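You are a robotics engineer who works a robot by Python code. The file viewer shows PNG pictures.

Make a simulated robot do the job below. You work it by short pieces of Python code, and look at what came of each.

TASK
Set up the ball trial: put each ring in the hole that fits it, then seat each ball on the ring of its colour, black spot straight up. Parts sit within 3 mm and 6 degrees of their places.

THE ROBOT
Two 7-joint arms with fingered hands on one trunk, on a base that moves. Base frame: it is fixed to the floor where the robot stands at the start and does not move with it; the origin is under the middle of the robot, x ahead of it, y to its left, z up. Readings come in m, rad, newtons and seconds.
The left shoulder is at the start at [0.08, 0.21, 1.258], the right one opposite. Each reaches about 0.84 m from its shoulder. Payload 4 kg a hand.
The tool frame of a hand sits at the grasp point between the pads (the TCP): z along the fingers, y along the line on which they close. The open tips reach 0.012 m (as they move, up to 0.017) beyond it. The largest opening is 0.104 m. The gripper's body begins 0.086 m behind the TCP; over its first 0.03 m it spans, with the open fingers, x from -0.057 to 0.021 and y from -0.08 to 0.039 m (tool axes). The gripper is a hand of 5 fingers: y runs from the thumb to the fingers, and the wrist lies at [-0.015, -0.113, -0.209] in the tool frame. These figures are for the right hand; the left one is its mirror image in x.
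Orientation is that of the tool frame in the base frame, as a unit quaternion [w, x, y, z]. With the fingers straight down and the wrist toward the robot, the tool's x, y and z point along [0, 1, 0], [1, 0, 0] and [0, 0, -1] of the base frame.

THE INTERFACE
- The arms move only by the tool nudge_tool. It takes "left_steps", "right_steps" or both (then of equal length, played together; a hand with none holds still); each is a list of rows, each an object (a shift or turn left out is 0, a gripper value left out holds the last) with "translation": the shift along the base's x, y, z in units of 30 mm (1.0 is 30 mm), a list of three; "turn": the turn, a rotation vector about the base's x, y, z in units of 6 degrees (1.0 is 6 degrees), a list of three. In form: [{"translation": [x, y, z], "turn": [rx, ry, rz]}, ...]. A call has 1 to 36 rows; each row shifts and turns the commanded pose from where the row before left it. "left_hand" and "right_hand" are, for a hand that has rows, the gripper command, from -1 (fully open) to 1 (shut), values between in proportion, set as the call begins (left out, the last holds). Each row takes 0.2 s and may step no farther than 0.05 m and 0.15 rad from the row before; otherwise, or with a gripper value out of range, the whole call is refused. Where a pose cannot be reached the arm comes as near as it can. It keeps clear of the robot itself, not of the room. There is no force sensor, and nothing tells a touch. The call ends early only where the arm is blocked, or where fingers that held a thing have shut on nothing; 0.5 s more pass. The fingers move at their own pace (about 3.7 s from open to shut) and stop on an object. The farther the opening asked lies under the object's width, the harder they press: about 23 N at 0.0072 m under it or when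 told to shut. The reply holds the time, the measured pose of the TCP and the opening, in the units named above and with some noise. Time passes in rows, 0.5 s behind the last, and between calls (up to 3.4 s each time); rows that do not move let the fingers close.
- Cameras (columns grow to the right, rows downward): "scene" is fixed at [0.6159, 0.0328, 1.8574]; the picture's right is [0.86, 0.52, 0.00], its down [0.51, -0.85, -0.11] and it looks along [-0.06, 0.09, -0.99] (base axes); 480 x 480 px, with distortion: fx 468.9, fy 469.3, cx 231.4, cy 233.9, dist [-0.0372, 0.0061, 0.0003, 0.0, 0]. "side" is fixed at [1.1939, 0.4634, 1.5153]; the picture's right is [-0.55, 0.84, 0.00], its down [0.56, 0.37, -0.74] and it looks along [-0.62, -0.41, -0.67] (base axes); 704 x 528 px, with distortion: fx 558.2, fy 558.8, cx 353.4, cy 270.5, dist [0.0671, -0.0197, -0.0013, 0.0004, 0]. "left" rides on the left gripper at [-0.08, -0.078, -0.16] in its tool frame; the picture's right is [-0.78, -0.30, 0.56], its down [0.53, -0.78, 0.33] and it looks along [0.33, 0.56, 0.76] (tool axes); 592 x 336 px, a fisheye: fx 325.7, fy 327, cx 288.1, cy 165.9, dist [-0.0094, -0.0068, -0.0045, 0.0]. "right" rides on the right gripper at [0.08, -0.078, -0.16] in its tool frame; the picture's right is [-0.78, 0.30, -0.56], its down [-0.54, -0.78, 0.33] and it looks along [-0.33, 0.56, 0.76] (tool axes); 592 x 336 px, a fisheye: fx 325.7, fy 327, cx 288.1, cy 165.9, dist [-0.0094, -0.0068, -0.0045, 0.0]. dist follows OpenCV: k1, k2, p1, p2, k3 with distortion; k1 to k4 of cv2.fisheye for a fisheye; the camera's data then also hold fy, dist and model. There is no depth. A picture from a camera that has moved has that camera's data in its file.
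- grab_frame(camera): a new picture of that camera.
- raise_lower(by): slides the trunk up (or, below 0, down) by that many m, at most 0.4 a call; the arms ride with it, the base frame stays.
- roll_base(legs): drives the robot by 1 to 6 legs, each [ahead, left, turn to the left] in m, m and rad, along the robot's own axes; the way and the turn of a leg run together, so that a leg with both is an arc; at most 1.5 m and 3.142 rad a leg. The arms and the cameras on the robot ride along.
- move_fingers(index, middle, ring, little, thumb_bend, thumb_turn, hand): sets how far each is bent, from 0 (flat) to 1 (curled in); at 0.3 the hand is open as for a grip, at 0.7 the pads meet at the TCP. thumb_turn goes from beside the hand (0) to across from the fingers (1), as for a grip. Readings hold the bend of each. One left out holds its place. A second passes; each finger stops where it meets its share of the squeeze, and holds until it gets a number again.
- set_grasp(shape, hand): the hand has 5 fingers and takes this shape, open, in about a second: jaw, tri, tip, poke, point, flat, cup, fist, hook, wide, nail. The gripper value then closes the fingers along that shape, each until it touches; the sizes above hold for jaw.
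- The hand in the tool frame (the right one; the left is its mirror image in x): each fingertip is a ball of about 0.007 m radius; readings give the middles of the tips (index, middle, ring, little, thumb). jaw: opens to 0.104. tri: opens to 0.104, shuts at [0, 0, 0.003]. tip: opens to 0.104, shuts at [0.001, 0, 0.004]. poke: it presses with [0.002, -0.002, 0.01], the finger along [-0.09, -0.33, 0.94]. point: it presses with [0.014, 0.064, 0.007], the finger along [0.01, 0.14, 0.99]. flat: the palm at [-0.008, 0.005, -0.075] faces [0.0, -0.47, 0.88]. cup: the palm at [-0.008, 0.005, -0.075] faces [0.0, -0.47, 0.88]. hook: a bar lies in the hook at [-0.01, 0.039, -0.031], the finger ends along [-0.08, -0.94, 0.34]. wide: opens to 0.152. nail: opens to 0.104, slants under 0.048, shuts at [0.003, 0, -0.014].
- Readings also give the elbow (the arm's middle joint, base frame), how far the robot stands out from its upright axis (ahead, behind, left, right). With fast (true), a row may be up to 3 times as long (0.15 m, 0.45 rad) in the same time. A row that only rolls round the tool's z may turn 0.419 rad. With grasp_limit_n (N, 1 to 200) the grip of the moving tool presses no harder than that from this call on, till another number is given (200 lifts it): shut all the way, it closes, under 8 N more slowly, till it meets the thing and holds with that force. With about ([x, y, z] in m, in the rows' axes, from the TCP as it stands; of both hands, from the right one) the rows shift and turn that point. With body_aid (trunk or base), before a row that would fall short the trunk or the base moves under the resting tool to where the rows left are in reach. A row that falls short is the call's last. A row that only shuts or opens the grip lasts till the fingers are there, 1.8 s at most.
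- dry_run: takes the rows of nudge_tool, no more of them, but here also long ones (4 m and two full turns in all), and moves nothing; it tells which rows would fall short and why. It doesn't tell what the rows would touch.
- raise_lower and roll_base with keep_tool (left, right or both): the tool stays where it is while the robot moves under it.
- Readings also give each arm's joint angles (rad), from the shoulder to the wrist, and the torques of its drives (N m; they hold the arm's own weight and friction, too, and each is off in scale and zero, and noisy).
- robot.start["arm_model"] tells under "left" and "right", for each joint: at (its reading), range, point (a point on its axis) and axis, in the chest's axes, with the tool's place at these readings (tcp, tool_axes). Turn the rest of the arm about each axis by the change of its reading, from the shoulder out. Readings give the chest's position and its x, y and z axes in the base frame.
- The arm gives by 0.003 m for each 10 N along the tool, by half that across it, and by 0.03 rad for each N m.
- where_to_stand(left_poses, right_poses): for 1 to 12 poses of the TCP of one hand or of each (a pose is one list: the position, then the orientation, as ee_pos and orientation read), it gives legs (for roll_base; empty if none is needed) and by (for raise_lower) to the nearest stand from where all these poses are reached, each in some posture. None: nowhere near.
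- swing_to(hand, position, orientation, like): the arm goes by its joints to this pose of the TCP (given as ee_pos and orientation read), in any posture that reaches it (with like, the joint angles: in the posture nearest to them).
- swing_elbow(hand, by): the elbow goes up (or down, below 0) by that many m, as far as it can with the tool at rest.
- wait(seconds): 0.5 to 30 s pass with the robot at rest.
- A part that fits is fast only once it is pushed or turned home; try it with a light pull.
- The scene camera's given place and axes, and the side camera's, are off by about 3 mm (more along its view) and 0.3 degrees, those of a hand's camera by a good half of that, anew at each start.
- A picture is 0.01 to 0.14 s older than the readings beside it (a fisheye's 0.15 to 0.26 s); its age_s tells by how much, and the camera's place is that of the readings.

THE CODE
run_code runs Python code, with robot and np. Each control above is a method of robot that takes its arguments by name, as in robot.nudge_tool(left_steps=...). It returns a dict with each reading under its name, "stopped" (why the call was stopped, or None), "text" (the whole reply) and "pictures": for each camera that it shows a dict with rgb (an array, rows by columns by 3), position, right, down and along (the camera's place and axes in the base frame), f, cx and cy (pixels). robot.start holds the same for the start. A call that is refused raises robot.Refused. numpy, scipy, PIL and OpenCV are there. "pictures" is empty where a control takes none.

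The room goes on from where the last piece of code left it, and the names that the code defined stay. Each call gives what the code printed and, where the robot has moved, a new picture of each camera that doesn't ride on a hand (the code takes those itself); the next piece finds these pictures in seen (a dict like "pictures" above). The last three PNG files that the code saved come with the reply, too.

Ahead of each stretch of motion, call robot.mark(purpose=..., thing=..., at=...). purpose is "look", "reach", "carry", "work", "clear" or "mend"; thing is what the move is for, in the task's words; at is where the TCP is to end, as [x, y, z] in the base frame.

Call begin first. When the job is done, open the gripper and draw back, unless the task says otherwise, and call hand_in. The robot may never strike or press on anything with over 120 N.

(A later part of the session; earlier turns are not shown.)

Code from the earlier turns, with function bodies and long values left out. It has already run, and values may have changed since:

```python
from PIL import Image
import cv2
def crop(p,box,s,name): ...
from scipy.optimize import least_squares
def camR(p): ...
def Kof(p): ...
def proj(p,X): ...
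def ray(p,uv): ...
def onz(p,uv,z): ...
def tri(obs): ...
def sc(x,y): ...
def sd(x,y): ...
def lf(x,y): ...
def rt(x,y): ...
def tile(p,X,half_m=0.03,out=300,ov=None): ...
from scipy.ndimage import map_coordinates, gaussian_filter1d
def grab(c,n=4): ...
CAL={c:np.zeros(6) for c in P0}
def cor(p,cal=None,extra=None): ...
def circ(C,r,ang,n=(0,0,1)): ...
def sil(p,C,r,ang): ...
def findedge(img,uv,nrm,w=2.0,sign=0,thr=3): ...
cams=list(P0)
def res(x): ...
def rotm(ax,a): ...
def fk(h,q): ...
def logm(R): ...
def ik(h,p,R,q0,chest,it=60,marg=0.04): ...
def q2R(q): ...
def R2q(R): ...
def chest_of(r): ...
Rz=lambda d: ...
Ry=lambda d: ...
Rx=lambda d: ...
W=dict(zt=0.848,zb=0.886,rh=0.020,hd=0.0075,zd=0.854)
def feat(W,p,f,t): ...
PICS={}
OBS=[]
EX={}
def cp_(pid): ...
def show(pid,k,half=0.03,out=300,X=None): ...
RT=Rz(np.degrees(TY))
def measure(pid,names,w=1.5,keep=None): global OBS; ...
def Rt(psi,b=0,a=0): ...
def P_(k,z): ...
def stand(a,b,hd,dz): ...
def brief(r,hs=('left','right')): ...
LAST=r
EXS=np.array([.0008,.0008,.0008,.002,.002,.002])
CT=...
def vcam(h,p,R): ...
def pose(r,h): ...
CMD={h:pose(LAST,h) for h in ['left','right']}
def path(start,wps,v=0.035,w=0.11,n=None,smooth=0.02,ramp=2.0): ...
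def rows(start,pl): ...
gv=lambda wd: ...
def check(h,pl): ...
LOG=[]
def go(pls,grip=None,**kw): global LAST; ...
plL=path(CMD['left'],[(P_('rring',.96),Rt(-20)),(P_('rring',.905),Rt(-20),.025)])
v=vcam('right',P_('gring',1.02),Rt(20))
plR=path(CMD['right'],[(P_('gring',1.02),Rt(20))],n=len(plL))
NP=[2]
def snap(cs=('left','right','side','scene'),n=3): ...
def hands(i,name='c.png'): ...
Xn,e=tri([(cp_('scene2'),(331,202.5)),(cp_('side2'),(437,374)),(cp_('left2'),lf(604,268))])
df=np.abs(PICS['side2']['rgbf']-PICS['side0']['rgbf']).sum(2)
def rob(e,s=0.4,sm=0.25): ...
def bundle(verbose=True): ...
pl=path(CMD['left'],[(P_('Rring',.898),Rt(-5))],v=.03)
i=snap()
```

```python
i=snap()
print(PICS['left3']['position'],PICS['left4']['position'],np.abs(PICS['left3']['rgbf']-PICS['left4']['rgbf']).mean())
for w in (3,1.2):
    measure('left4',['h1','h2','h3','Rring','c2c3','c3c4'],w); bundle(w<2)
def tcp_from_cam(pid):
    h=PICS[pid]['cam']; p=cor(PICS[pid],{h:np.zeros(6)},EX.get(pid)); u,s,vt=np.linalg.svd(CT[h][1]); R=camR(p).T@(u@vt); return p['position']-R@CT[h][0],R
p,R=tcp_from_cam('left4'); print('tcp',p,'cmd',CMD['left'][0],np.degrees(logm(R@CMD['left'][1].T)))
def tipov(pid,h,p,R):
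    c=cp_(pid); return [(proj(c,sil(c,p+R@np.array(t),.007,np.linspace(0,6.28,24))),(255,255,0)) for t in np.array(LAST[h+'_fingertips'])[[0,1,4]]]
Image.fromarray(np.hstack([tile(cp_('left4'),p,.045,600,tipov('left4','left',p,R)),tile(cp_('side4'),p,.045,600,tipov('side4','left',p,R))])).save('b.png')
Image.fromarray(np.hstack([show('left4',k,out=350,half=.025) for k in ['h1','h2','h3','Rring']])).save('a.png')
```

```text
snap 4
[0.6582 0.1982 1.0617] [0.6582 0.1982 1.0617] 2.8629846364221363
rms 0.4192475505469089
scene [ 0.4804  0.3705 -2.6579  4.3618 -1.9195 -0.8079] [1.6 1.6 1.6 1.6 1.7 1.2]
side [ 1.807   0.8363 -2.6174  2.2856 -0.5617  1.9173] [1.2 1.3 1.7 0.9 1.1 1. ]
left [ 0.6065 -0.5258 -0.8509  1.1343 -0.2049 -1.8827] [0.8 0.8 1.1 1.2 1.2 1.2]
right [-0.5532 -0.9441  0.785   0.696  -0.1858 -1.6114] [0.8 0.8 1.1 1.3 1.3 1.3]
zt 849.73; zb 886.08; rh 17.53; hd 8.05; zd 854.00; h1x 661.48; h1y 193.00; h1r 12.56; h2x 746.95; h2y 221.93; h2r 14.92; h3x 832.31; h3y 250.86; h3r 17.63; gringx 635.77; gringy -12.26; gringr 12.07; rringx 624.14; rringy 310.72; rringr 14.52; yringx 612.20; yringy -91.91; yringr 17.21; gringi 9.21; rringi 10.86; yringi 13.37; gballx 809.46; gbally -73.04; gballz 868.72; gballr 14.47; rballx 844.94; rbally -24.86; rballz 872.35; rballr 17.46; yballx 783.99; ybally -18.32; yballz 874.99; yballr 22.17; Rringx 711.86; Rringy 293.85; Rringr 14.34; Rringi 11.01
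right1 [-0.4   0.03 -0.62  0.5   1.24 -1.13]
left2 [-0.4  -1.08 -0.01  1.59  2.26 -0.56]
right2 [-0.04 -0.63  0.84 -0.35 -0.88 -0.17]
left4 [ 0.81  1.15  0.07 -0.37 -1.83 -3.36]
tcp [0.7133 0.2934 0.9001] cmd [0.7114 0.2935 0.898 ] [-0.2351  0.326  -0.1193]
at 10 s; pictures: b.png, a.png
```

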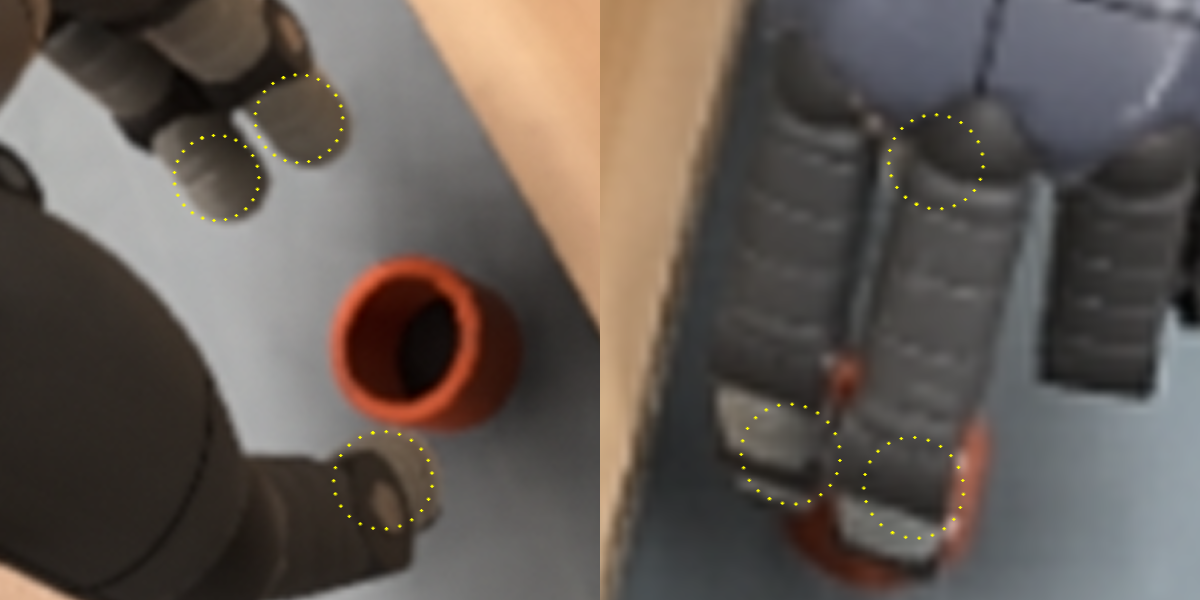

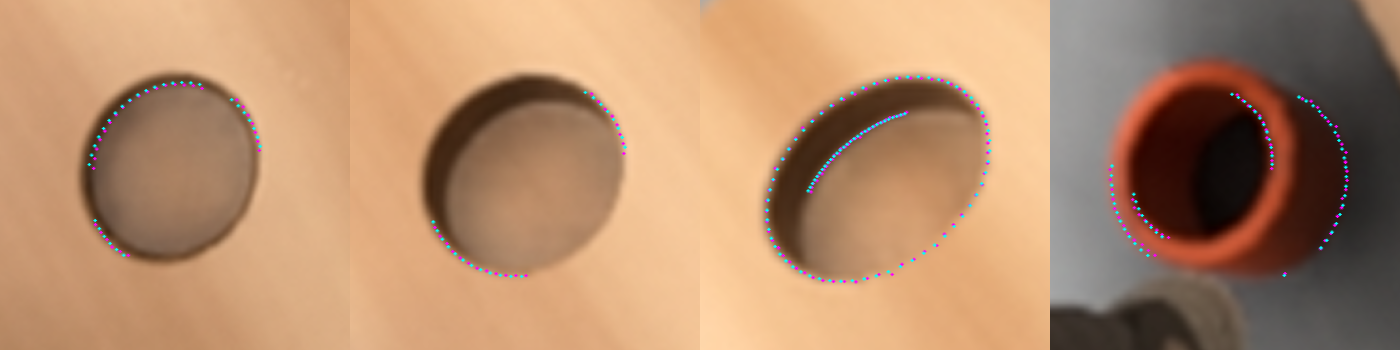

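```python
def findedge(img,uv,nrm,w=2.0,sign=0,thr=3):
    ts=np.arange(-w-1,w+1.001,0.1)
    if img.ndim==2: img=img[...,None]
    pts=(uv[:,None,:]+ts[None,:,None]*nrm[:,None,:]).astype(np.float32)
    ins=(pts.min((1,2))>1)&(pts[...,0].max(1)<img.shape[1]-2)&(pts[...,1].max(1)<img.shape[0]-2)
    pr=np.stack([cv2.remap(np.ascontiguousarray(img[...,k],np.float32),pts[...,0],pts[...,1],cv2.INTER_CUBIC) for k in range(img.shape[2])],2)
    g=gaussian_filter1d(pr,4,axis=1,order=1,mode='nearest')*10
    s=(np.linalg.norm(g,axis=2) if sign==0 else sign*g.sum(2))[:,10:-10]
    i=s.argmax(1); ar=np.arange(len(i)); ok=ins&(i>0)&(i<s.shape[1]-1)&(s.max(1)>thr); j=np.clip(i,1,s.shape[1]-2)
    den=np.minimum(s[ar,j-1]-2*s[ar,j]+s[ar,j+1],-1e-9); t=ts[10+j]+np.clip(.05*(s[ar,j-1]-s[ar,j+1])/den,-.1,.1)
    return uv+t[:,None]*nrm,ok
def colimg(img,c):
    R,G,B=img[...,0],img[...,1],img[...,2]
    return {'r':R-G,'g':G-R,'y':(R+G)/2-B}[c.lower()]
def measure(pid,names,w=1.5,keep=None):
    global OBS
    p=cp_(pid); img=PICS[pid]['rgbf'].astype(np.float32)
    for k in names:
        OBS=[o for o in OBS if not(o['pid']==pid and o['f'][1]==k)]
        if k[0]=='c': fs=[(('line',k),np.linspace(.06,.94,24))]
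        else:
            C=np.array([W[k+'x'],W[k+'y'],0.87]); v=p['position']-C; az=np.arctan2(v[1],v[0]); d=np.linalg.norm(v); sn=np.hypot(*v[:2])/d
            n=int(np.clip(2*np.pi*W[k+'r']/d*p['f']/1.5,20,60)); full=np.linspace(0,2*np.pi,n,endpoint=False); half=np.linspace(-1.4,1.4,n//2)
            if k[0]=='h':
                fs=[(('hole',k),full)]
                if W['hd']*sn/d*p['f']>3: fs.append((('holeb',k),az+np.pi+half[::2]*.6))
            elif 'ring' in k:
                fs=[(('rin',k),full),(('rtop',k),az+np.pi+half)]
                if sn>.3: fs.append((('rbot',k),az+half))
            else: fs=[(('ball',k),full)]
        for f,t in fs:
            uv=proj(p,feat(W,p,f,t)); tg=proj(p,feat(W,p,f,t+1e-3))-uv; tg/=np.linalg.norm(tg,axis=1,keepdims=True); nr=np.c_[tg[:,1],-tg[:,0]]
            if f[0] in('rtop','rbot'): e,ok=findedge(colimg(img,k[0]),uv,nr,w,1,2)
            else: e,ok=findedge(img,uv,nr,w,{'hole':-1,'rin':-1,'holeb':1}.get(f[0],0),3)
            if keep is not None: ok&=keep(e)
            if ok.sum()>=5: OBS.append(dict(pid=pid,f=f,t=t[ok],uv=e[ok],n=nr[ok]))
def remeasure(w=1.5):
    for pid,k in sorted(set((o['pid'],o['f'][1]) for o in OBS)): measure(pid,[k],w)
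for w in (6,2):
    measure('left4',['h1','h2','h3','Rring','c2c3','c3c4'],w); remeasure(2) if w==2 else None; bundle(w==2)
for pid in ['left2','left4']:
    p,R=tcp_from_cam(pid); print('tcp',p,np.degrees(logm(R@CMD['left'][1].T)))
print('cmd',CMD['left'][0])
Image.fromarray(np.hstack([show('left4',k,out=350,half=.025) for k in ['h1','h2','h3','Rring']])).save('a.png')
Image.fromarray(np.hstack([tile(cp_('left4'),p,.045,600,tipov('left4','left',p,R)),tile(cp_('side4'),p,.045,600,tipov('side4','left',p,R))])).save('b.png')
```

```text
rms 0.4695280385421714
scene [ 0.6276  0.7095 -3.7305  4.267  -1.8745 -0.4092] [1.6 1.6 1.6 1.6 1.7 1.2]
side [ 1.7475  1.2275 -4.1761  2.5945 -0.3156  2.3163] [1.2 1.3 1.7 0.9 1.1 1. ]
left [ 0.5274 -0.189  -0.8127  0.8542 -0.5091 -1.375 ] [0.8 0.8 1.1 1.2 1.2 1.2]
right [-0.4274 -0.933   1.0719  0.7792 -0.0686 -1.3203] [0.8 0.8 1.1 1.3 1.3 1.3]
zt 848.53; zb 885.23; rh 17.99; hd 8.29; zd 854.00; h1x 661.90; h1y 193.11; h1r 12.76; h2x 747.44; h2y 222.10; h2r 15.03; h3x 832.88; h3y 251.06; h3r 17.72; gringx 636.18; gringy -12.52; gringr 11.90; rringx 624.39; rringy 311.05; rringr 14.35; yringx 612.58; yringy -92.34; yringr 16.97; gringi 9.25; rringi 10.98; yringi 13.45; gballx 810.19; gbally -73.41; gballz 867.84; gballr 14.44; rballx 845.56; rbally -25.11; rballz 871.82; rballr 17.27; yballx 784.71; ybally -18.65; yballz 874.25; yballr 22.12; Rringx 712.10; Rringy 294.21; Rringr 14.44; Rringi 11.15
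right1 [-0.49 -0.13 -0.54  0.45  1.39 -1.19]
left2 [-0.66 -1.23  0.31  2.28  0.94 -0.81]
right2 [-0.   -0.57  0.9  -0.17 -0.71  0.24]
left4 [ 1.1   1.79 -0.66 -2.04 -1.43 -2.29]
tcp [0.6248 0.3095 0.9059] [ -0.2696   0.0306 -14.9752]
tcp [0.7126 0.293  0.9004] [-0.253   0.2115 -0.118 ]
cmd [0.7114 0.2935 0.898 ]
at 10 s; pictures: a.png, b.png
```

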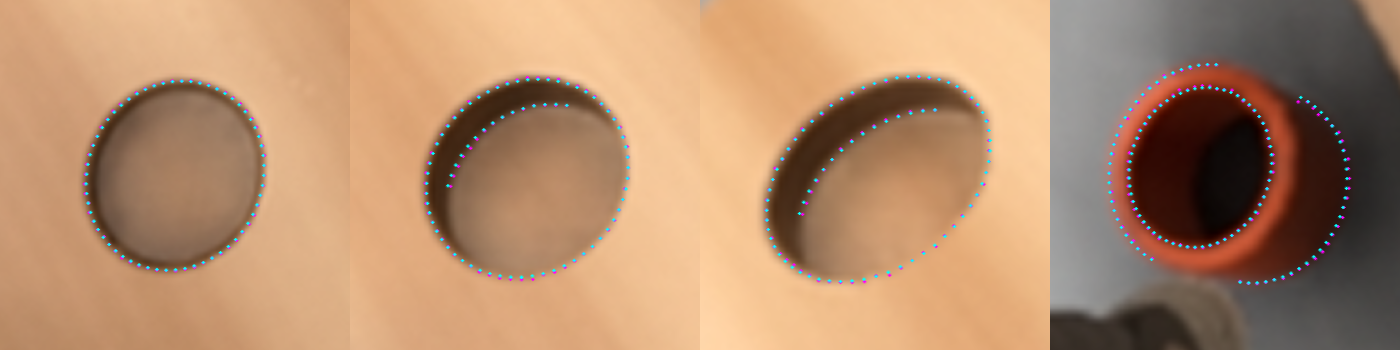

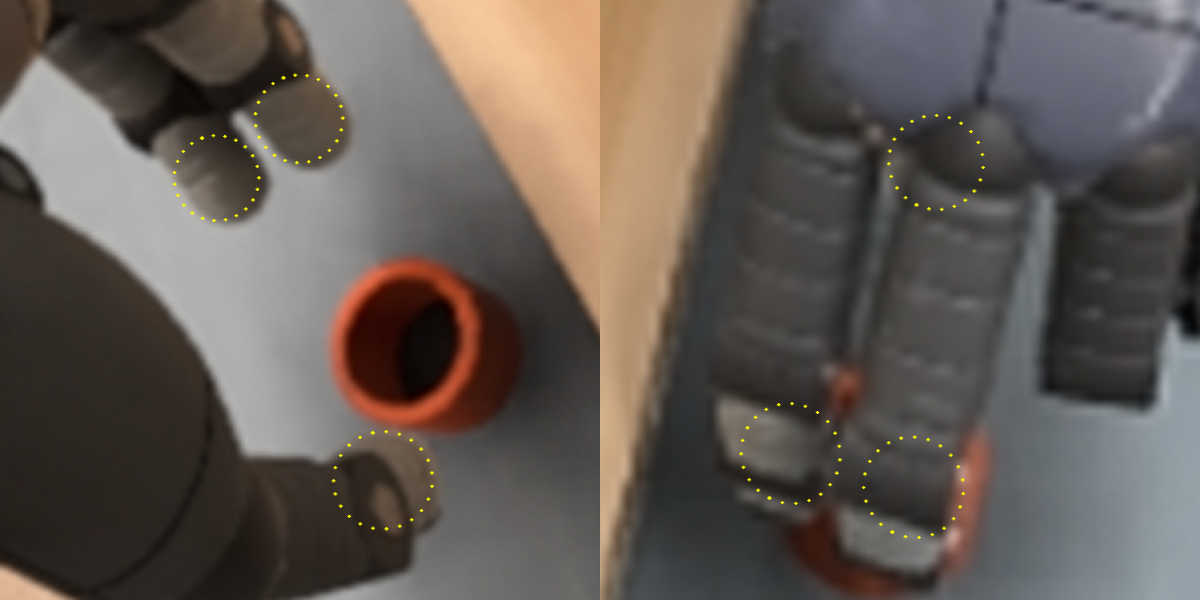

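```python
off=np.array([.0010,-.0007,.0019])
R=Rt(-5); tgt=P_('Rring',W['zt']+.0165)-R@[0,.0009,0]
robot.mark(purpose='reach',thing='red ring',at=tgt.tolist())
go({'left':path(CMD['left'],[(tgt-off,R)],v=.015)})
go({'left':[CMD['left']]},{'left':1},grasp_limit_n=8)
i=snap()
def near(i,h,half=.045,name='b.png',cs=None,X=None):
    X=CMD[h][0] if X is None else X
    ts=[tile(cp_(c+str(i)),X,half,500) for c in (cs or ['left','right','side','scene'])]
    Image.fromarray(np.vstack([np.hstack(ts[:2]),np.hstack(ts[2:])]) if len(ts)==4 else np.hstack(ts)).save(name)
near(i,'left')
```

```text
left err mm [1.5 0.2 2. ] deg [-0.25  0.05 -0.05]
t 11.3 stopped None
left [0.7117, 0.2949, 0.8651] [0.001, 0.618, 0.786, -0.002] w 0.0431 bend [0.53, 0.53, 0.95, 0.96, 0.53, 1.0]
  tips [[-0.0087, 0.0295, 0.0036], [0.0091, 0.029, 0.0039], [0.0247, -0.0072, -0.055], [0.0374, -0.0079, -0.0624], [-0.0013, -0.0299, 0.0029]]
  q [-0.117, 0.867, -0.792, 0.901, 0.318, -0.99, 0.44] elbow [0.2972, 0.3294, 1.055] tau [-0.11, 14.79, 1.6, 5.65, -0.17, 0.67, 0.11]
left err mm [ 1.5 -0.1  2.4] deg [-0.25  0.05 -0.05]
t 13.0 stopped None
left [0.7117, 0.2946, 0.8655] [0.001, 0.618, 0.786, -0.002] w 0.0223 bend [0.62, 0.63, 0.98, 0.99, 0.61, 1.0]
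  tips [[-0.0093, 0.017, 0.0046], [0.0095, 0.0154, 0.0037], [0.0247, -0.0073, -0.0599], [0.0361, -0.0075, -0.0657], [0.0008, -0.0205, 0.0032]]
  q [-0.117, 0.867, -0.792, 0.901, 0.316, -0.991, 0.442] elbow [0.2972, 0.3294, 1.055] tau [-0.01, 14.23, 1.46, 5.02, -0.1, 0.81, 0.06]
snap 5
at 13 s; pictures: scene, side, b.png
```

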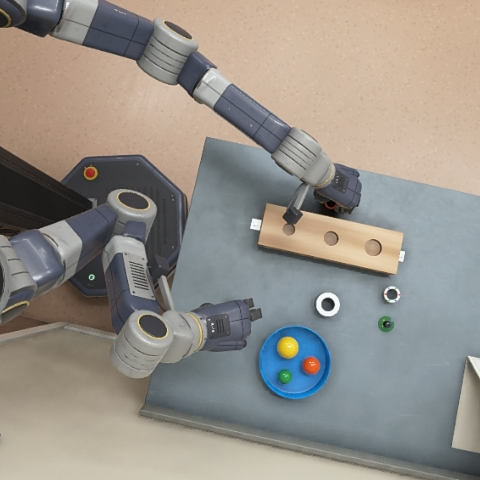

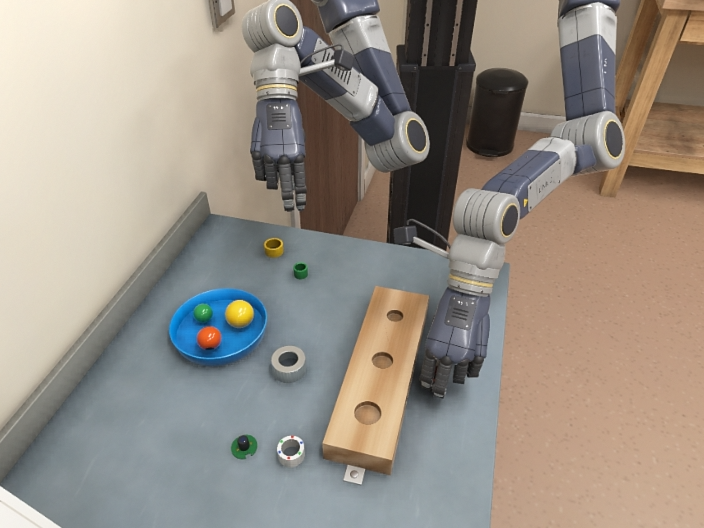

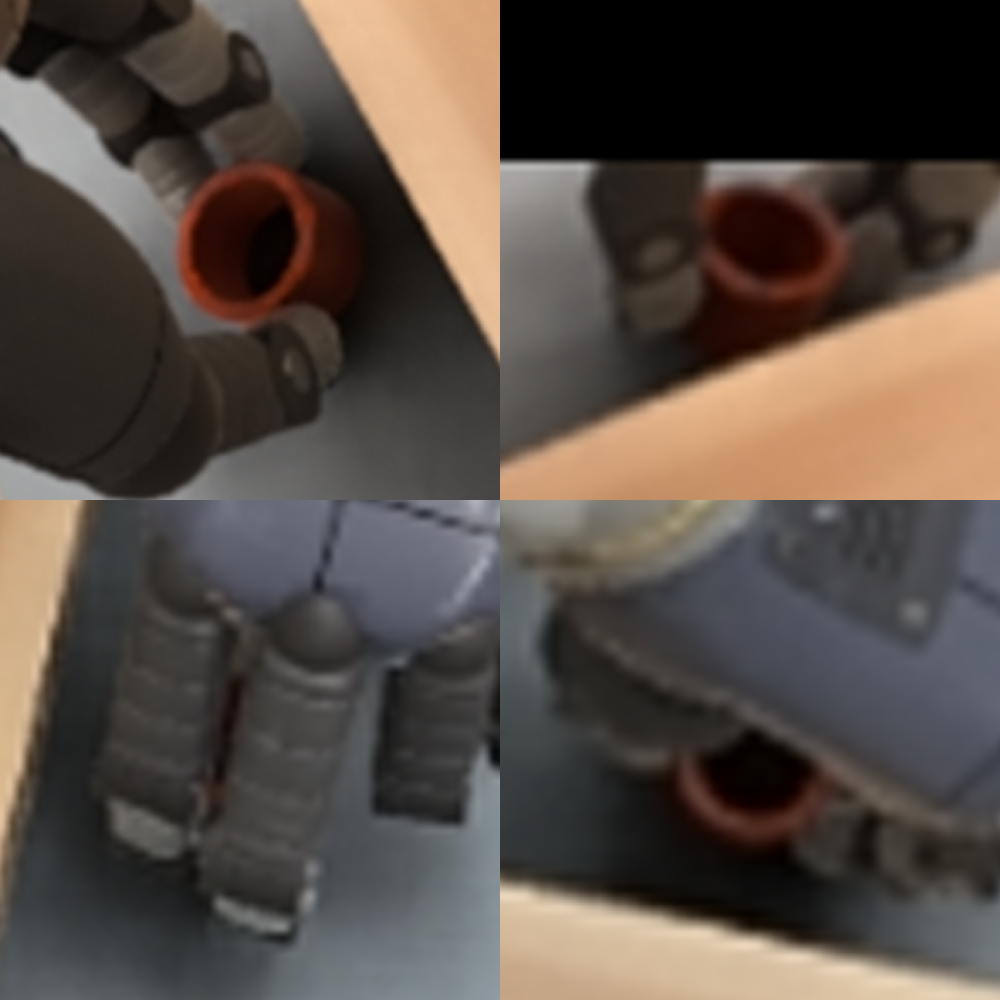

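```python
def local(pid,names,ws=(6,2,1.2),keep=None):
    EX.setdefault(pid,np.zeros(6))
    for w in ws:
        measure(pid,names,w,keep); ob_=[o for o in OBS if o['pid']==pid]
        def res(x):
            p=cor(PICS[pid],extra=x); return np.concatenate([((proj(p,feat(W,p,o['f'],o['t']))-o['uv'])*o['n']).sum(1)/.4 for o in ob_]+[x/EXS])
        o=least_squares(res,EX[pid],x_scale=.001,loss='soft_l1'); EX[pid]=o.x
    print(pid,'EX',np.round(o.x*1000,2),'n',len(o.fun),'rms',np.std(o.fun).round(2))
def ringpts(x,kind,t,ro,ri):
    n=np.array([x[3],x[4],1.]); n/=np.linalg.norm(n); top=x[:3]+n*W['rh']/2; bot=x[:3]-n*W['rh']/2
    if kind=='rin': return circ(top,ri,t,n)
    if kind=='rtop': return circ(top,ro,t,n)
    if kind=='rbot': return circ(bot,ro,t,n)
    if kind=='rbin': return circ(bot,ri,t,n)
def occl(p,X,h,hp):
    if hp is None: return np.zeros(len(X),bool)
    tp=np.array(LAST[h+'_fingertips']); bad=np.zeros(len(X),bool); d=p['position']-X; d/=np.linalg.norm(d,axis=1,keepdims=True)
    for j,dr in [(0,(0,.6,-.8)),(1,(0,.6,-.8)),(4,(0,-.35,-.94))]:
        for s in np.arange(0,.05,.004):
            c=hp[0]+hp[1]@(tp[j]+s*np.array(dr)); v=c-X; al=np.maximum((v*d).sum(1),0); bad|=np.linalg.norm(v-al[:,None]*d,axis=1)<.0088+.06*s
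    return bad
def fitring(pids,k,x0,sig,h=None,hp=None,ws=(5,2.5,1.5),name='b.png'):
    ro,ri=W[k+'r'],W[k+'i']; x=np.array(x0,float); x0=x.copy()
    for w in ws:
        E=[]
        for pid in pids:
            p=cp_(pid); img=colimg(PICS[pid]['rgbf'].astype(np.float32),k[0]); lum=PICS[pid]['rgbf'].astype(np.float32); v=p['position']-x[:3]; az=np.arctan2(v[1],v[0]); d=np.linalg.norm(v); sn=np.hypot(*v[:2])/d
            n=int(np.clip(2*np.pi*ro/d*p['f']/1.5,20,60)); full=np.linspace(0,2*np.pi,n,endpoint=False); half=np.linspace(-1.45,1.45,n//2)
            fs=[('rin',full),('rtop',az+np.pi+half),('rbot',az+half)]
            sh=W['rh']*sn/np.sqrt(1-sn*sn)/(2*ri)
            if sh<.8 and d<.3: fs.append(('rbin',az+np.pi+np.linspace(-1,1,12)*np.arccos(sh)*.7))
            for kind,t in fs:
                X=ringpts(x,kind,t,ro,ri); uv=proj(p,X); tg=proj(p,ringpts(x,kind,t+1e-3,ro,ri))-uv; tg/=np.linalg.norm(tg,axis=1,keepdims=True); nr=np.c_[tg[:,1],-tg[:,0]]
                ww=max(1.2,w*min(1,p['f']/d/1600))
                e,ok=findedge(lum if kind=='rin' else img,uv,nr,ww,-1 if kind in('rin','rbin') else 1,3); ok&=~occl(p,X,h,hp)
                if kind in('rbot',): ok&=X[:,2]>W['zb']+.0003 if x[2]>W['zb']-.005 else True
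                if ok.sum()>3: E.append((pid,p,kind,t[ok],e[ok],nr[ok]))
        def res(x): return np.concatenate([((proj(p,ringpts(x,kind,t,ro,ri))-e)*nr).sum(1)/.4 for pid,p,kind,t,e,nr in E]+[(x-x0)/np.array(sig)])
        o=least_squares(res,x,x_scale=.001,loss='soft_l1'); x=o.x
    print('ring',(x[:3]*1000).round(2),'tilt deg',np.degrees(x[3:]).round(1),'rms',np.std(o.fun).round(2),'sd',(np.sqrt(np.diag(np.linalg.inv(o.jac.T@o.jac)))*1000).round(2))
    Image.fromarray(np.hstack([tile(cp_(pid),x[:3],.03,500,sum([[(e,(255,0,255)),(proj(p,ringpts(x,kind,t,ro,ri)),(0,255,255))] for i_,p,kind,t,e,nr in E if i_==pid],[])) for pid in pids])).save(name)
    return x
local('left5',['h1','h2','h3']); hp=tcp_from_cam('left5'); print('tcp',hp[0],hp[0]-CMD['left'][0])
x=fitring(['left5'],'Rring',np.r_[P_('Rring',W['zt']+.009),0,0],[.003,.003,.0003,.05,.05],'left',hp,name='a.png')
inh=(x[:3]-hp[0])@hp[1]; print('in hand',inh,np.r_[x[3:],1]@hp[1])
R=Rt(-15); tgt=P_('h2',W['zb']+.009+.005)-R@inh-off
pl=path(CMD['left'],[(CMD['left'][0]+[0,0,.062],Rt(-7),.02),(tgt+[0,0,.02],R,.025),(tgt,R,.012)]); check('left',pl)
print([(p@RT).round(3).tolist() for p,_ in pl])
```

```text
left5 EX [ 0.34 -0.13  0.78  0.39  2.19  2.48] n 216 rms 0.69
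tcp [0.7113 0.2952 0.8656] [0.0011 0.0005 0.0025]
ring [711.26 293.61 858.09] tilt deg [1.  0.6] rms 0.86 sd [0.14 0.22 0.37 6.37 4.84]
in hand [-0.0015 -0.0004  0.0075] [ 0.0028  0.0162 -1.0001]
left 10 rows; ik worst 0.0002 q [-0.28  1.01 -0.78  0.76  0.45 -0.98  0.32] elbow min b,z 0.178 1.055
every row is in reach
[[0.767, 0.051, 0.868], [0.767, 0.051, 0.883], [0.767, 0.051, 0.903], [0.768, 0.047, 0.919], [0.771, 0.03, 0.925], [0.774, 0.006, 0.925], [0.778, -0.016, 0.923], [0.779, -0.026, 0.916], [0.779, -0.027, 0.908], [0.779, -0.027, 0.905]]
at 13 s; pictures: scene, side, a.png
```

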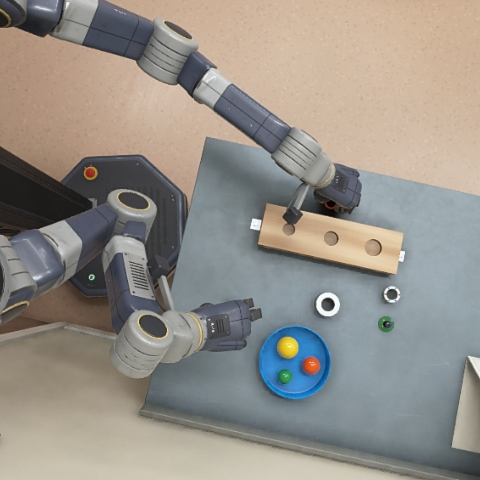

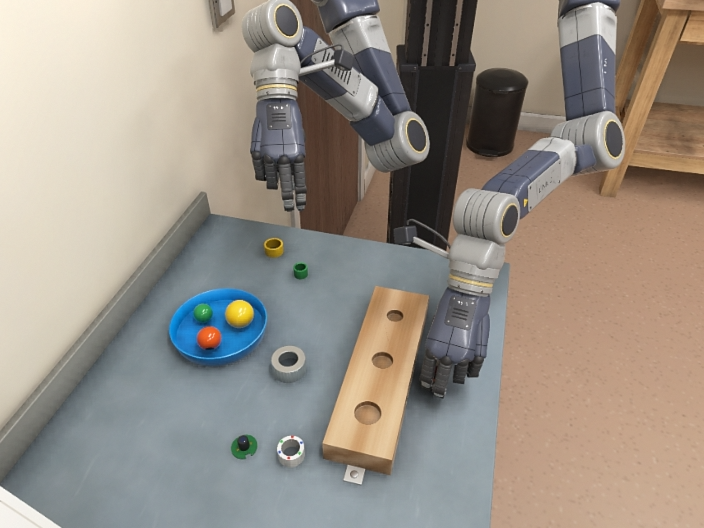

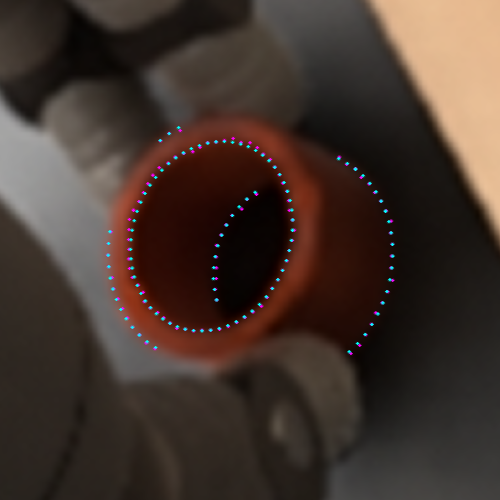

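```python
robot.mark(purpose='carry',thing='red ring',at=(tgt+off-[0,0,.01]).tolist())
go({'left':pl}); i=snap()
local('left%d'%i,['h1','h3','c2c3','c3c4']); hp=tcp_from_cam('left%d'%i); print('tcp',hp[0],hp[0]-CMD['left'][0])
local('right%d'%i,['h1','gring','c4c1'])
pr=hp[0]+hp[1]@inh; print('pred',pr,'hole',P_('h2',W['zb']))
x=fitring(['left%d'%i,'right%d'%i],'Rring',np.r_[pr,0,0],[.003,.003,.001,.05,.05],'left',hp,name='a.png')
near(i,'left'); hands(i)
```

```text
left err mm [ 0.3 -0.4  0.9] deg [-0.16 -0.01  0.11]
t 15.6 stopped None
left [0.7471, 0.2239, 0.9058] [0.001, 0.683, 0.73, -0.001] w 0.022 bend [0.62, 0.63, 1.0, 1.0, 0.61, 1.0]
  tips [[-0.0093, 0.017, 0.0046], [0.0095, 0.0154, 0.0037], [0.0249, -0.0041, -0.0651], [0.0368, -0.0056, -0.0696], [0.0008, -0.0205, 0.0032]]
  q [-0.279, 1.009, -0.782, 0.782, 0.438, -0.993, 0.34] elbow [0.3403, 0.3077, 1.0864] tau [0.36, 15.35, 1.47, 5.28, -0.09, 0.75, 0.1]
snap 6
left6 EX [  0.05   0.78   1.76  -1.6   -1.33 -11.  ] n 66 rms 1.44
tcp [0.748  0.2252 0.9059] [0.0012 0.0009 0.001 ]
right6 EX [-0.22  0.33 -0.03 -0.74  0.94  0.51] n 167 rms 0.65
pred [0.7476 0.2237 0.8984] hole [0.7474 0.2221 0.8852]
ring [747.38 223.55 898.51] tilt deg [ 0.3 -1. ] rms 1.01 sd [0.14 0.14 0.26 6.16 5.26]
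at 16 s; pictures: scene, side, a.png, b.png, c.png
```

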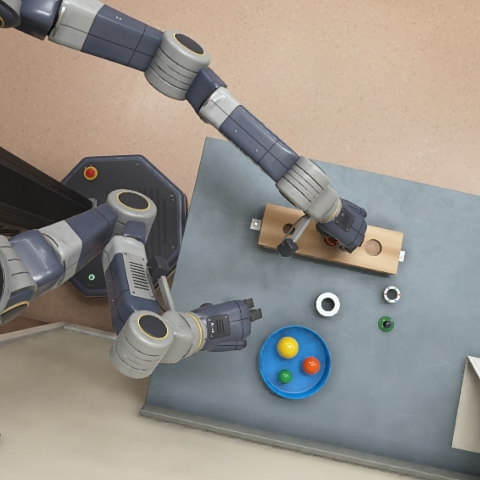

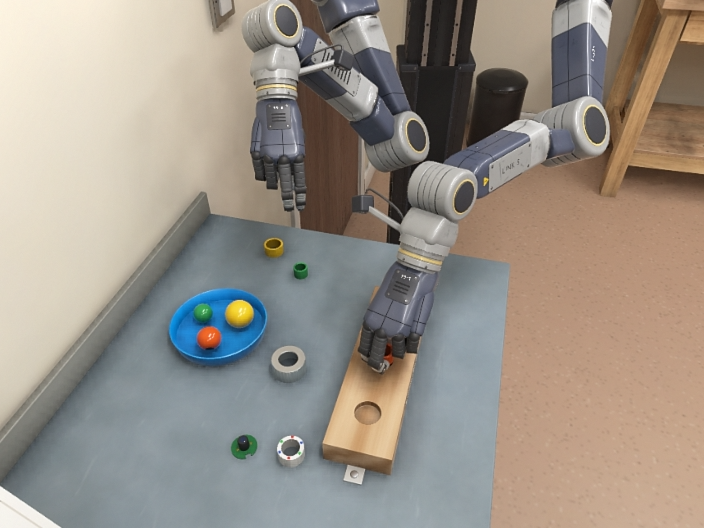

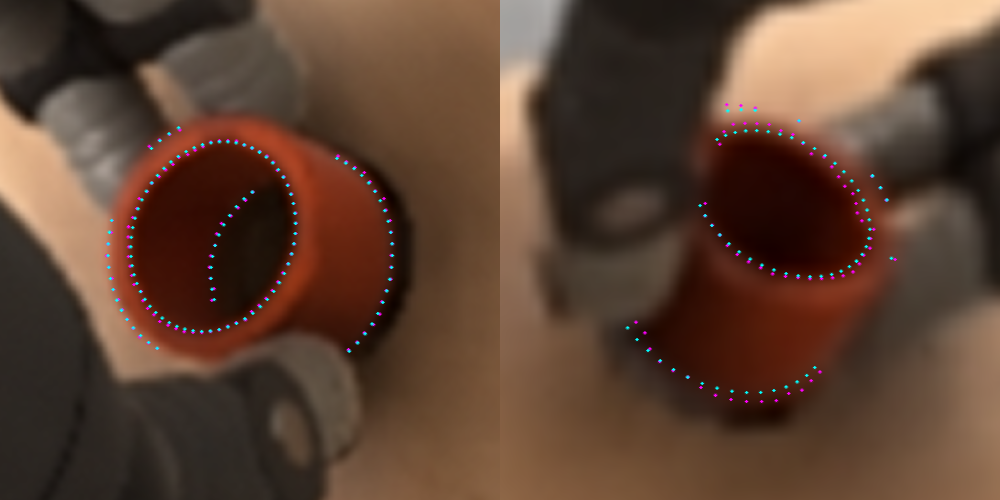

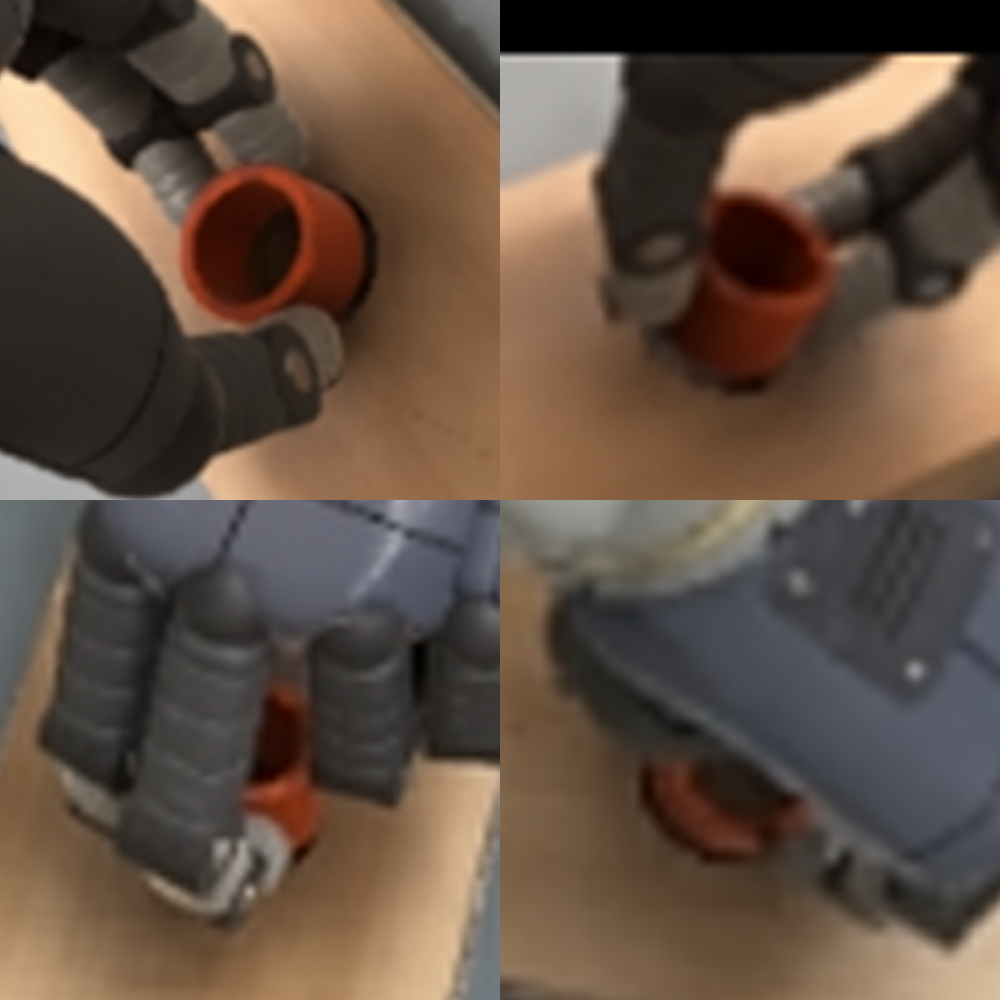

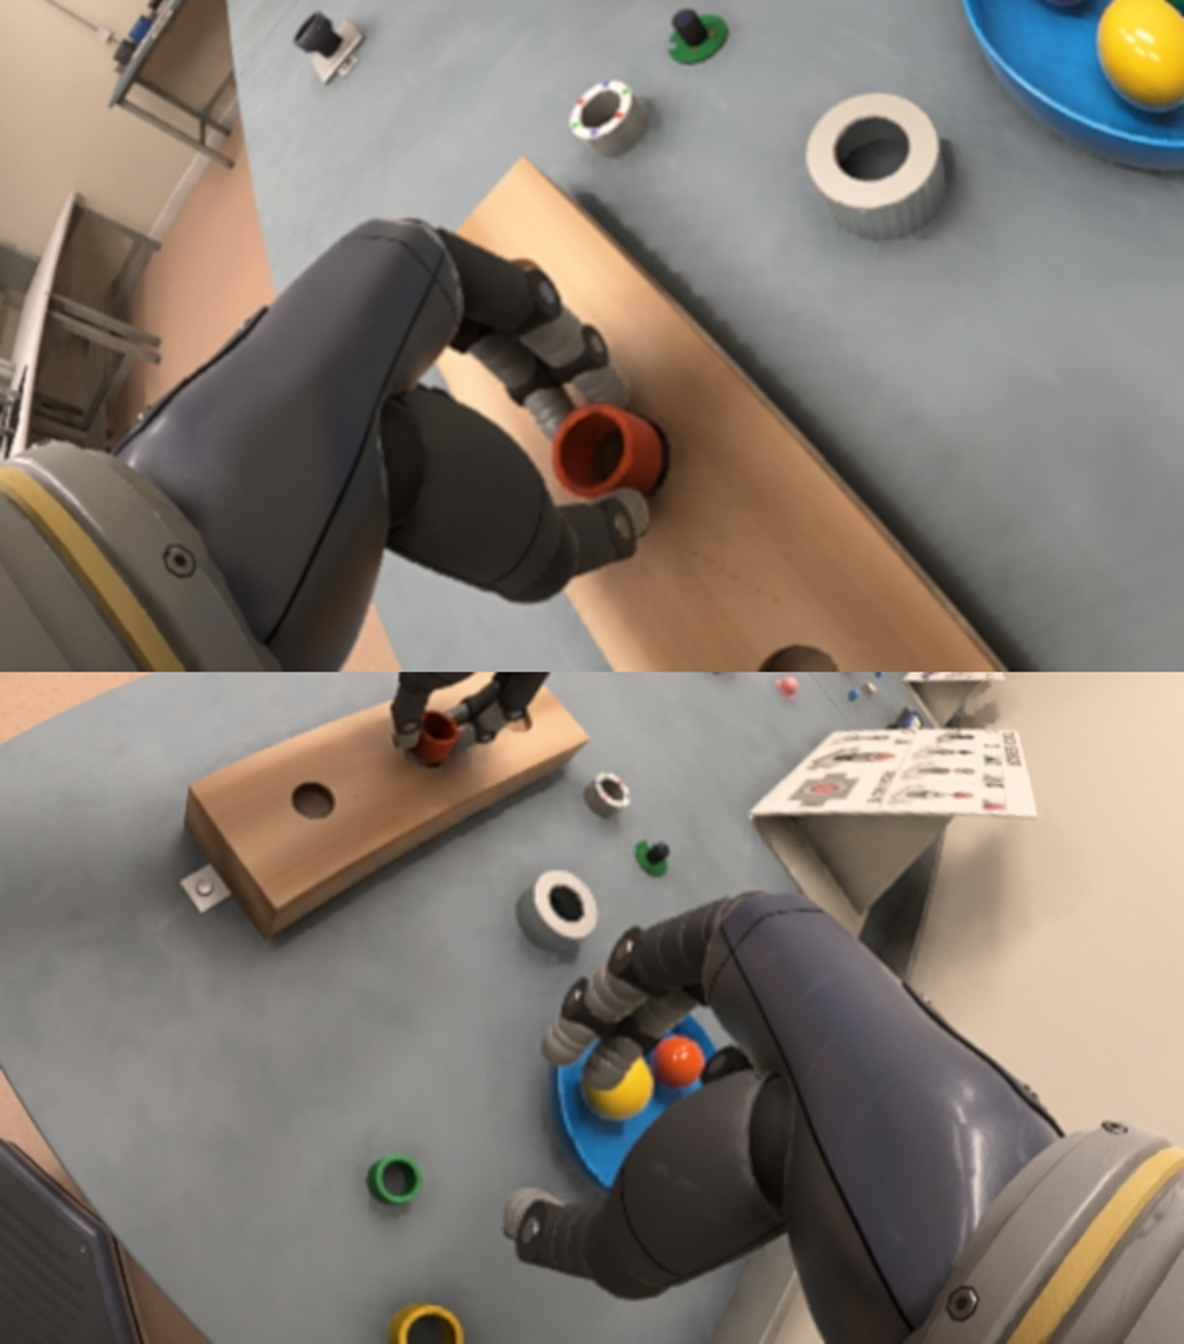

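```python
_feat=feat
def feat(W,p,f,t):
    kind,k=f
    if kind=='lout': return circ([W[k+'x'],W[k+'y'],W[k+'z']],W[k+'r'],t)
    if kind=='lin': return circ([W[k+'x'],W[k+'y'],W[k+'z']],W[k+'i'],t)
    return _feat(W,p,f,t)
Sc,Dc=cp_('scene0'),cp_('side0')
g=tri([(Sc,sc(632,617)),(Dc,sd(415,417))])[0]; q=tri([(Sc,sc(888,577)),(Dc,sd(422,682))])[0]
W.update(Gx=g[0],Gy=g[1],Gz=g[2],Gr=.0255,Gi=.014,Qx=q[0],Qy=q[1],Qz=q[2],Qr=.0178,Qi=.011)
HM=np.zeros((336,592),np.uint8)
cv2.fillPoly(HM,[np.array([(0,440),(100,430),(250,295),(360,205),(430,205),(540,240),(600,300),(640,380),(680,440),(680,560),(600,620),(540,640),(440,600),(380,672),(0,672)])//2],1)
HMASK={'left':HM,'right':np.roll(HM[:,::-1],-15,1)}; HMASK['right'][:,-15:]=HMASK['right'][:,-16:-15]
def nohand(h):
    def f(e):
        ij=np.round(e).astype(int); return HMASK[h][np.clip(ij[:,1],0,335),np.clip(ij[:,0],0,591)]==0
    return f
_measure=measure
def measure(pid,names,w=1.5,keep=None):
    global OBS
    cam=PICS[pid]['cam']
    if keep is None and cam in HMASK and int(pid[len(cam):])>4: keep=nohand(cam)
    _measure(pid,[k for k in names if k not in 'GQ'],w,keep)
    p=cp_(pid); img=PICS[pid]['rgbf'].astype(np.float32)
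    for k in names:
        if k in 'GQ':
            OBS=[o for o in OBS if not(o['pid']==pid and o['f'][1]==k)]
            for f,sg in [(('lout',k),1),(('lin',k),-1)]:
                t=np.linspace(0,2*np.pi,30,endpoint=False)
                uv=proj(p,feat(W,p,f,t)); tg=proj(p,feat(W,p,f,t+1e-3))-uv; tg/=np.linalg.norm(tg,axis=1,keepdims=True); nr=np.c_[tg[:,1],-tg[:,0]]
                e,ok=findedge(img,uv,nr,w,sg,8)
                if keep is not None: ok&=keep(e)
                if ok.sum()>=5: OBS.append(dict(pid=pid,f=f,t=t[ok],uv=e[ok],n=nr[ok]))
OBS=[o for o in OBS if o['pid']!='left6']; EX['left6']=np.zeros(6)
for w in (2.5,1.2):
    for pid in ['scene0','side0','left0','right2','right6']: measure(pid,['G','Q'],w)
    for pid in ['right0','left4']: measure(pid,['G'],w)
    measure('right1',['Q'],w); bundle(False)
local('left6',['h1','c2c3','c3c4','G','Q']); bundle()
hp=tcp_from_cam('left6'); print('tcp',hp[0],hp[0]-CMD['left'][0]); pr=hp[0]+hp[1]@inh; print('pred',pr,'hole',P_('h2',W['zb']))
x=fitring(['left6','right6'],'Rring',np.r_[pr,0,0],[.003,.003,.001,.05,.05],'left',hp,name='a.png')
def ringov(pid,x,k,hk):
    p=cp_(pid); t=np.linspace(0,6.283,50); return [(proj(p,feat(W,p,('hole',hk),t)),(255,255,255))]+[(proj(p,ringpts(x,kd,t,W[k+'r'],W[k+'i'])),(0,255,255)) for kd in ('rtop','rbot')]
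def gam(im,g=.6): return (255*(im/255.)**g).astype(np.uint8)
def ringview(i,x,k,hk,name='b.png'):
    ts=[gam(tile(cp_(c+str(i)),x[:3],.03,550,ringov(c+str(i),x,k,hk))) for c in ['left','right','side','scene']]
    Image.fromarray(np.vstack([np.hstack(ts[:2]),np.hstack(ts[2:])])).save(name)
ringview(6,x,'Rring','h2')
```

```text
left6 EX [1.36 0.01 0.76 1.15 1.79 0.87] n 177 rms 0.74
rms 0.4743698971110253
scene [ 0.9962  0.2431 -3.4545  4.5866 -1.5412 -0.3434] [1.5 1.5 1.5 1.6 1.6 1.1]
side [ 1.6552  1.3186 -3.6382  2.0213 -0.4967  2.4811] [1.1 1.2 1.5 0.8 1.  0.9]
left [ 0.628  -0.2805 -0.7795  0.9137 -0.1396 -0.8915] [0.8 0.7 1.1 1.1 1.  1.1]
right [-0.5753 -1.194   0.6705  1.0552 -0.5057 -1.0517] [0.8 0.7 1.1 1.2 1.1 1.2]
zt 849.14; zb 885.80; rh 17.98; hd 8.36; zd 854.00; h1x 661.81; h1y 193.09; h1r 12.77; h2x 747.28; h2y 222.03; h2r 15.03; h3x 832.69; h3y 250.94; h3r 17.76; gringx 636.03; gringy -12.42; gringr 11.90; rringx 624.35; rringy 310.90; rringr 14.33; yringx 612.50; yringy -92.12; yringr 16.96; gringi 9.25; rringi 10.97; yringi 13.44; gballx 809.96; gbally -73.18; gballz 868.38; gballr 14.43; rballx 845.30; rbally -24.92; rballz 872.34; rballr 17.26; yballx 784.50; ybally -18.48; yballz 874.80; yballr 22.10; Rringx 711.99; Rringy 294.06; Rringr 14.43; Rringi 11.14; Gx 812.20; Gy 101.09; Gz 873.34; Gr 24.72; Gi 13.92; Qx 919.67; Qy 189.50; Qz 866.75; Qr 17.25; Qi 11.35
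left4 [ 0.78  1.91 -1.05 -2.71 -2.03 -2.74]
left5 [-0.13 -0.28  0.21  1.01  1.28  1.39]
left6 [0.86 0.12 0.59 0.71 0.74 0.92]
right6 [-0.5  -0.03 -0.38 -0.06 -0.9   0.97]
tcp [0.7473 0.224  0.9065] [ 0.0006 -0.0004  0.0016]
pred [0.747  0.2224 0.8989] hole [0.7473 0.222  0.8858]
ring [746.13 221.48 900.62] tilt deg [ 0.3 -0.5] rms 1.01 sd [0.13 0.13 0.25 5.58 4.92]
at 16 s; pictures: a.png, b.png
```

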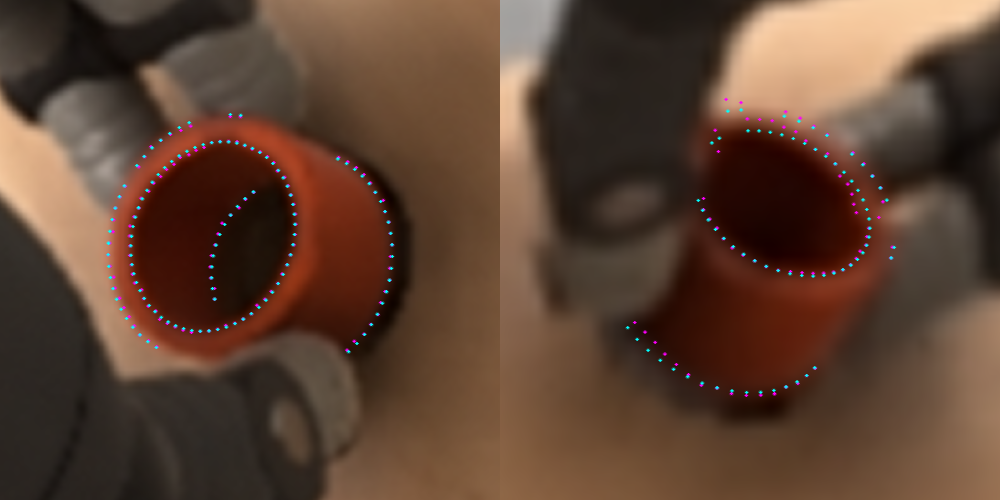

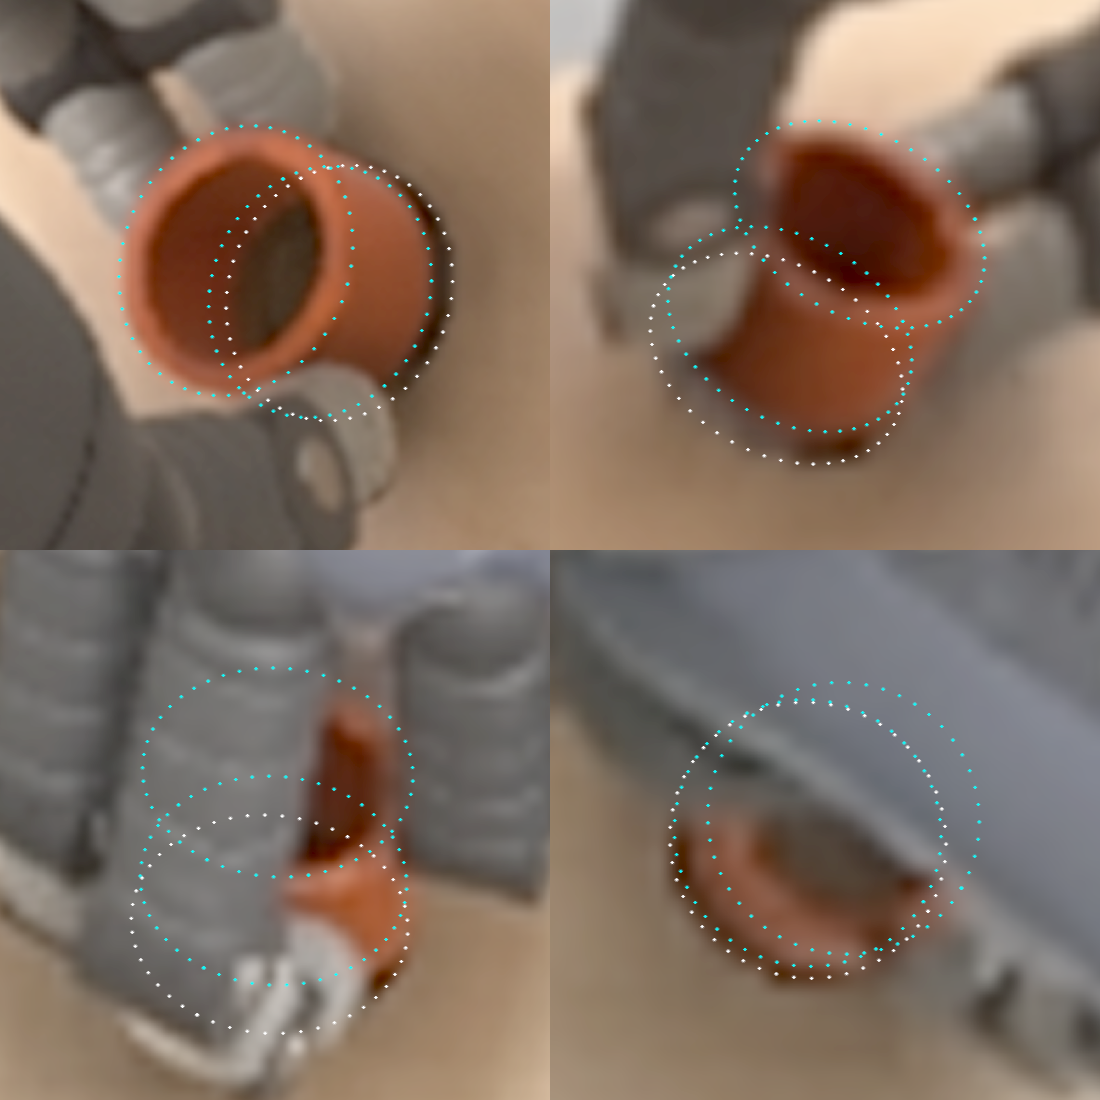

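```python
hp5=tcp_from_cam('left5')
x5=fitring(['left5'],'Rring',np.r_[P_('Rring',W['zt']+.009),0,0],[.003,.003,.0001,.05,.05],'left',hp5,name='a.png')
inh=(x5[:3]-hp5[0])@hp5[1]; print(inh,hp5[0]-LOG[-2][0]['left'][0])
pr=hp[0]+hp[1]@inh; print('pred',pr*1000,'hole',P_('h2',W['zb'])*1000)
x=fitring(['left6'],'Rring',np.r_[pr,0,0],[.003,.003,.0001,.05,.05],'left',hp,name='a.png')
ringview(6,x,'Rring','h2')
```

```text
ring [711.32 293.8  858.24] tilt deg [0.7 0.7] rms 0.84 sd [0.08 0.1  0.16 6.39 4.81]
[-0.0014 -0.0001  0.008 ] [0.0009 0.0005 0.0031]
pred [747.349  222.5515 898.4353] hole [747.2802 222.0282 885.7981]
ring [747.06 222.45 898.57] tilt deg [-0.1 -0.5] rms 0.82 sd [0.1  0.11 0.19 6.21 5.64]
at 16 s; pictures: a.png, b.png
```

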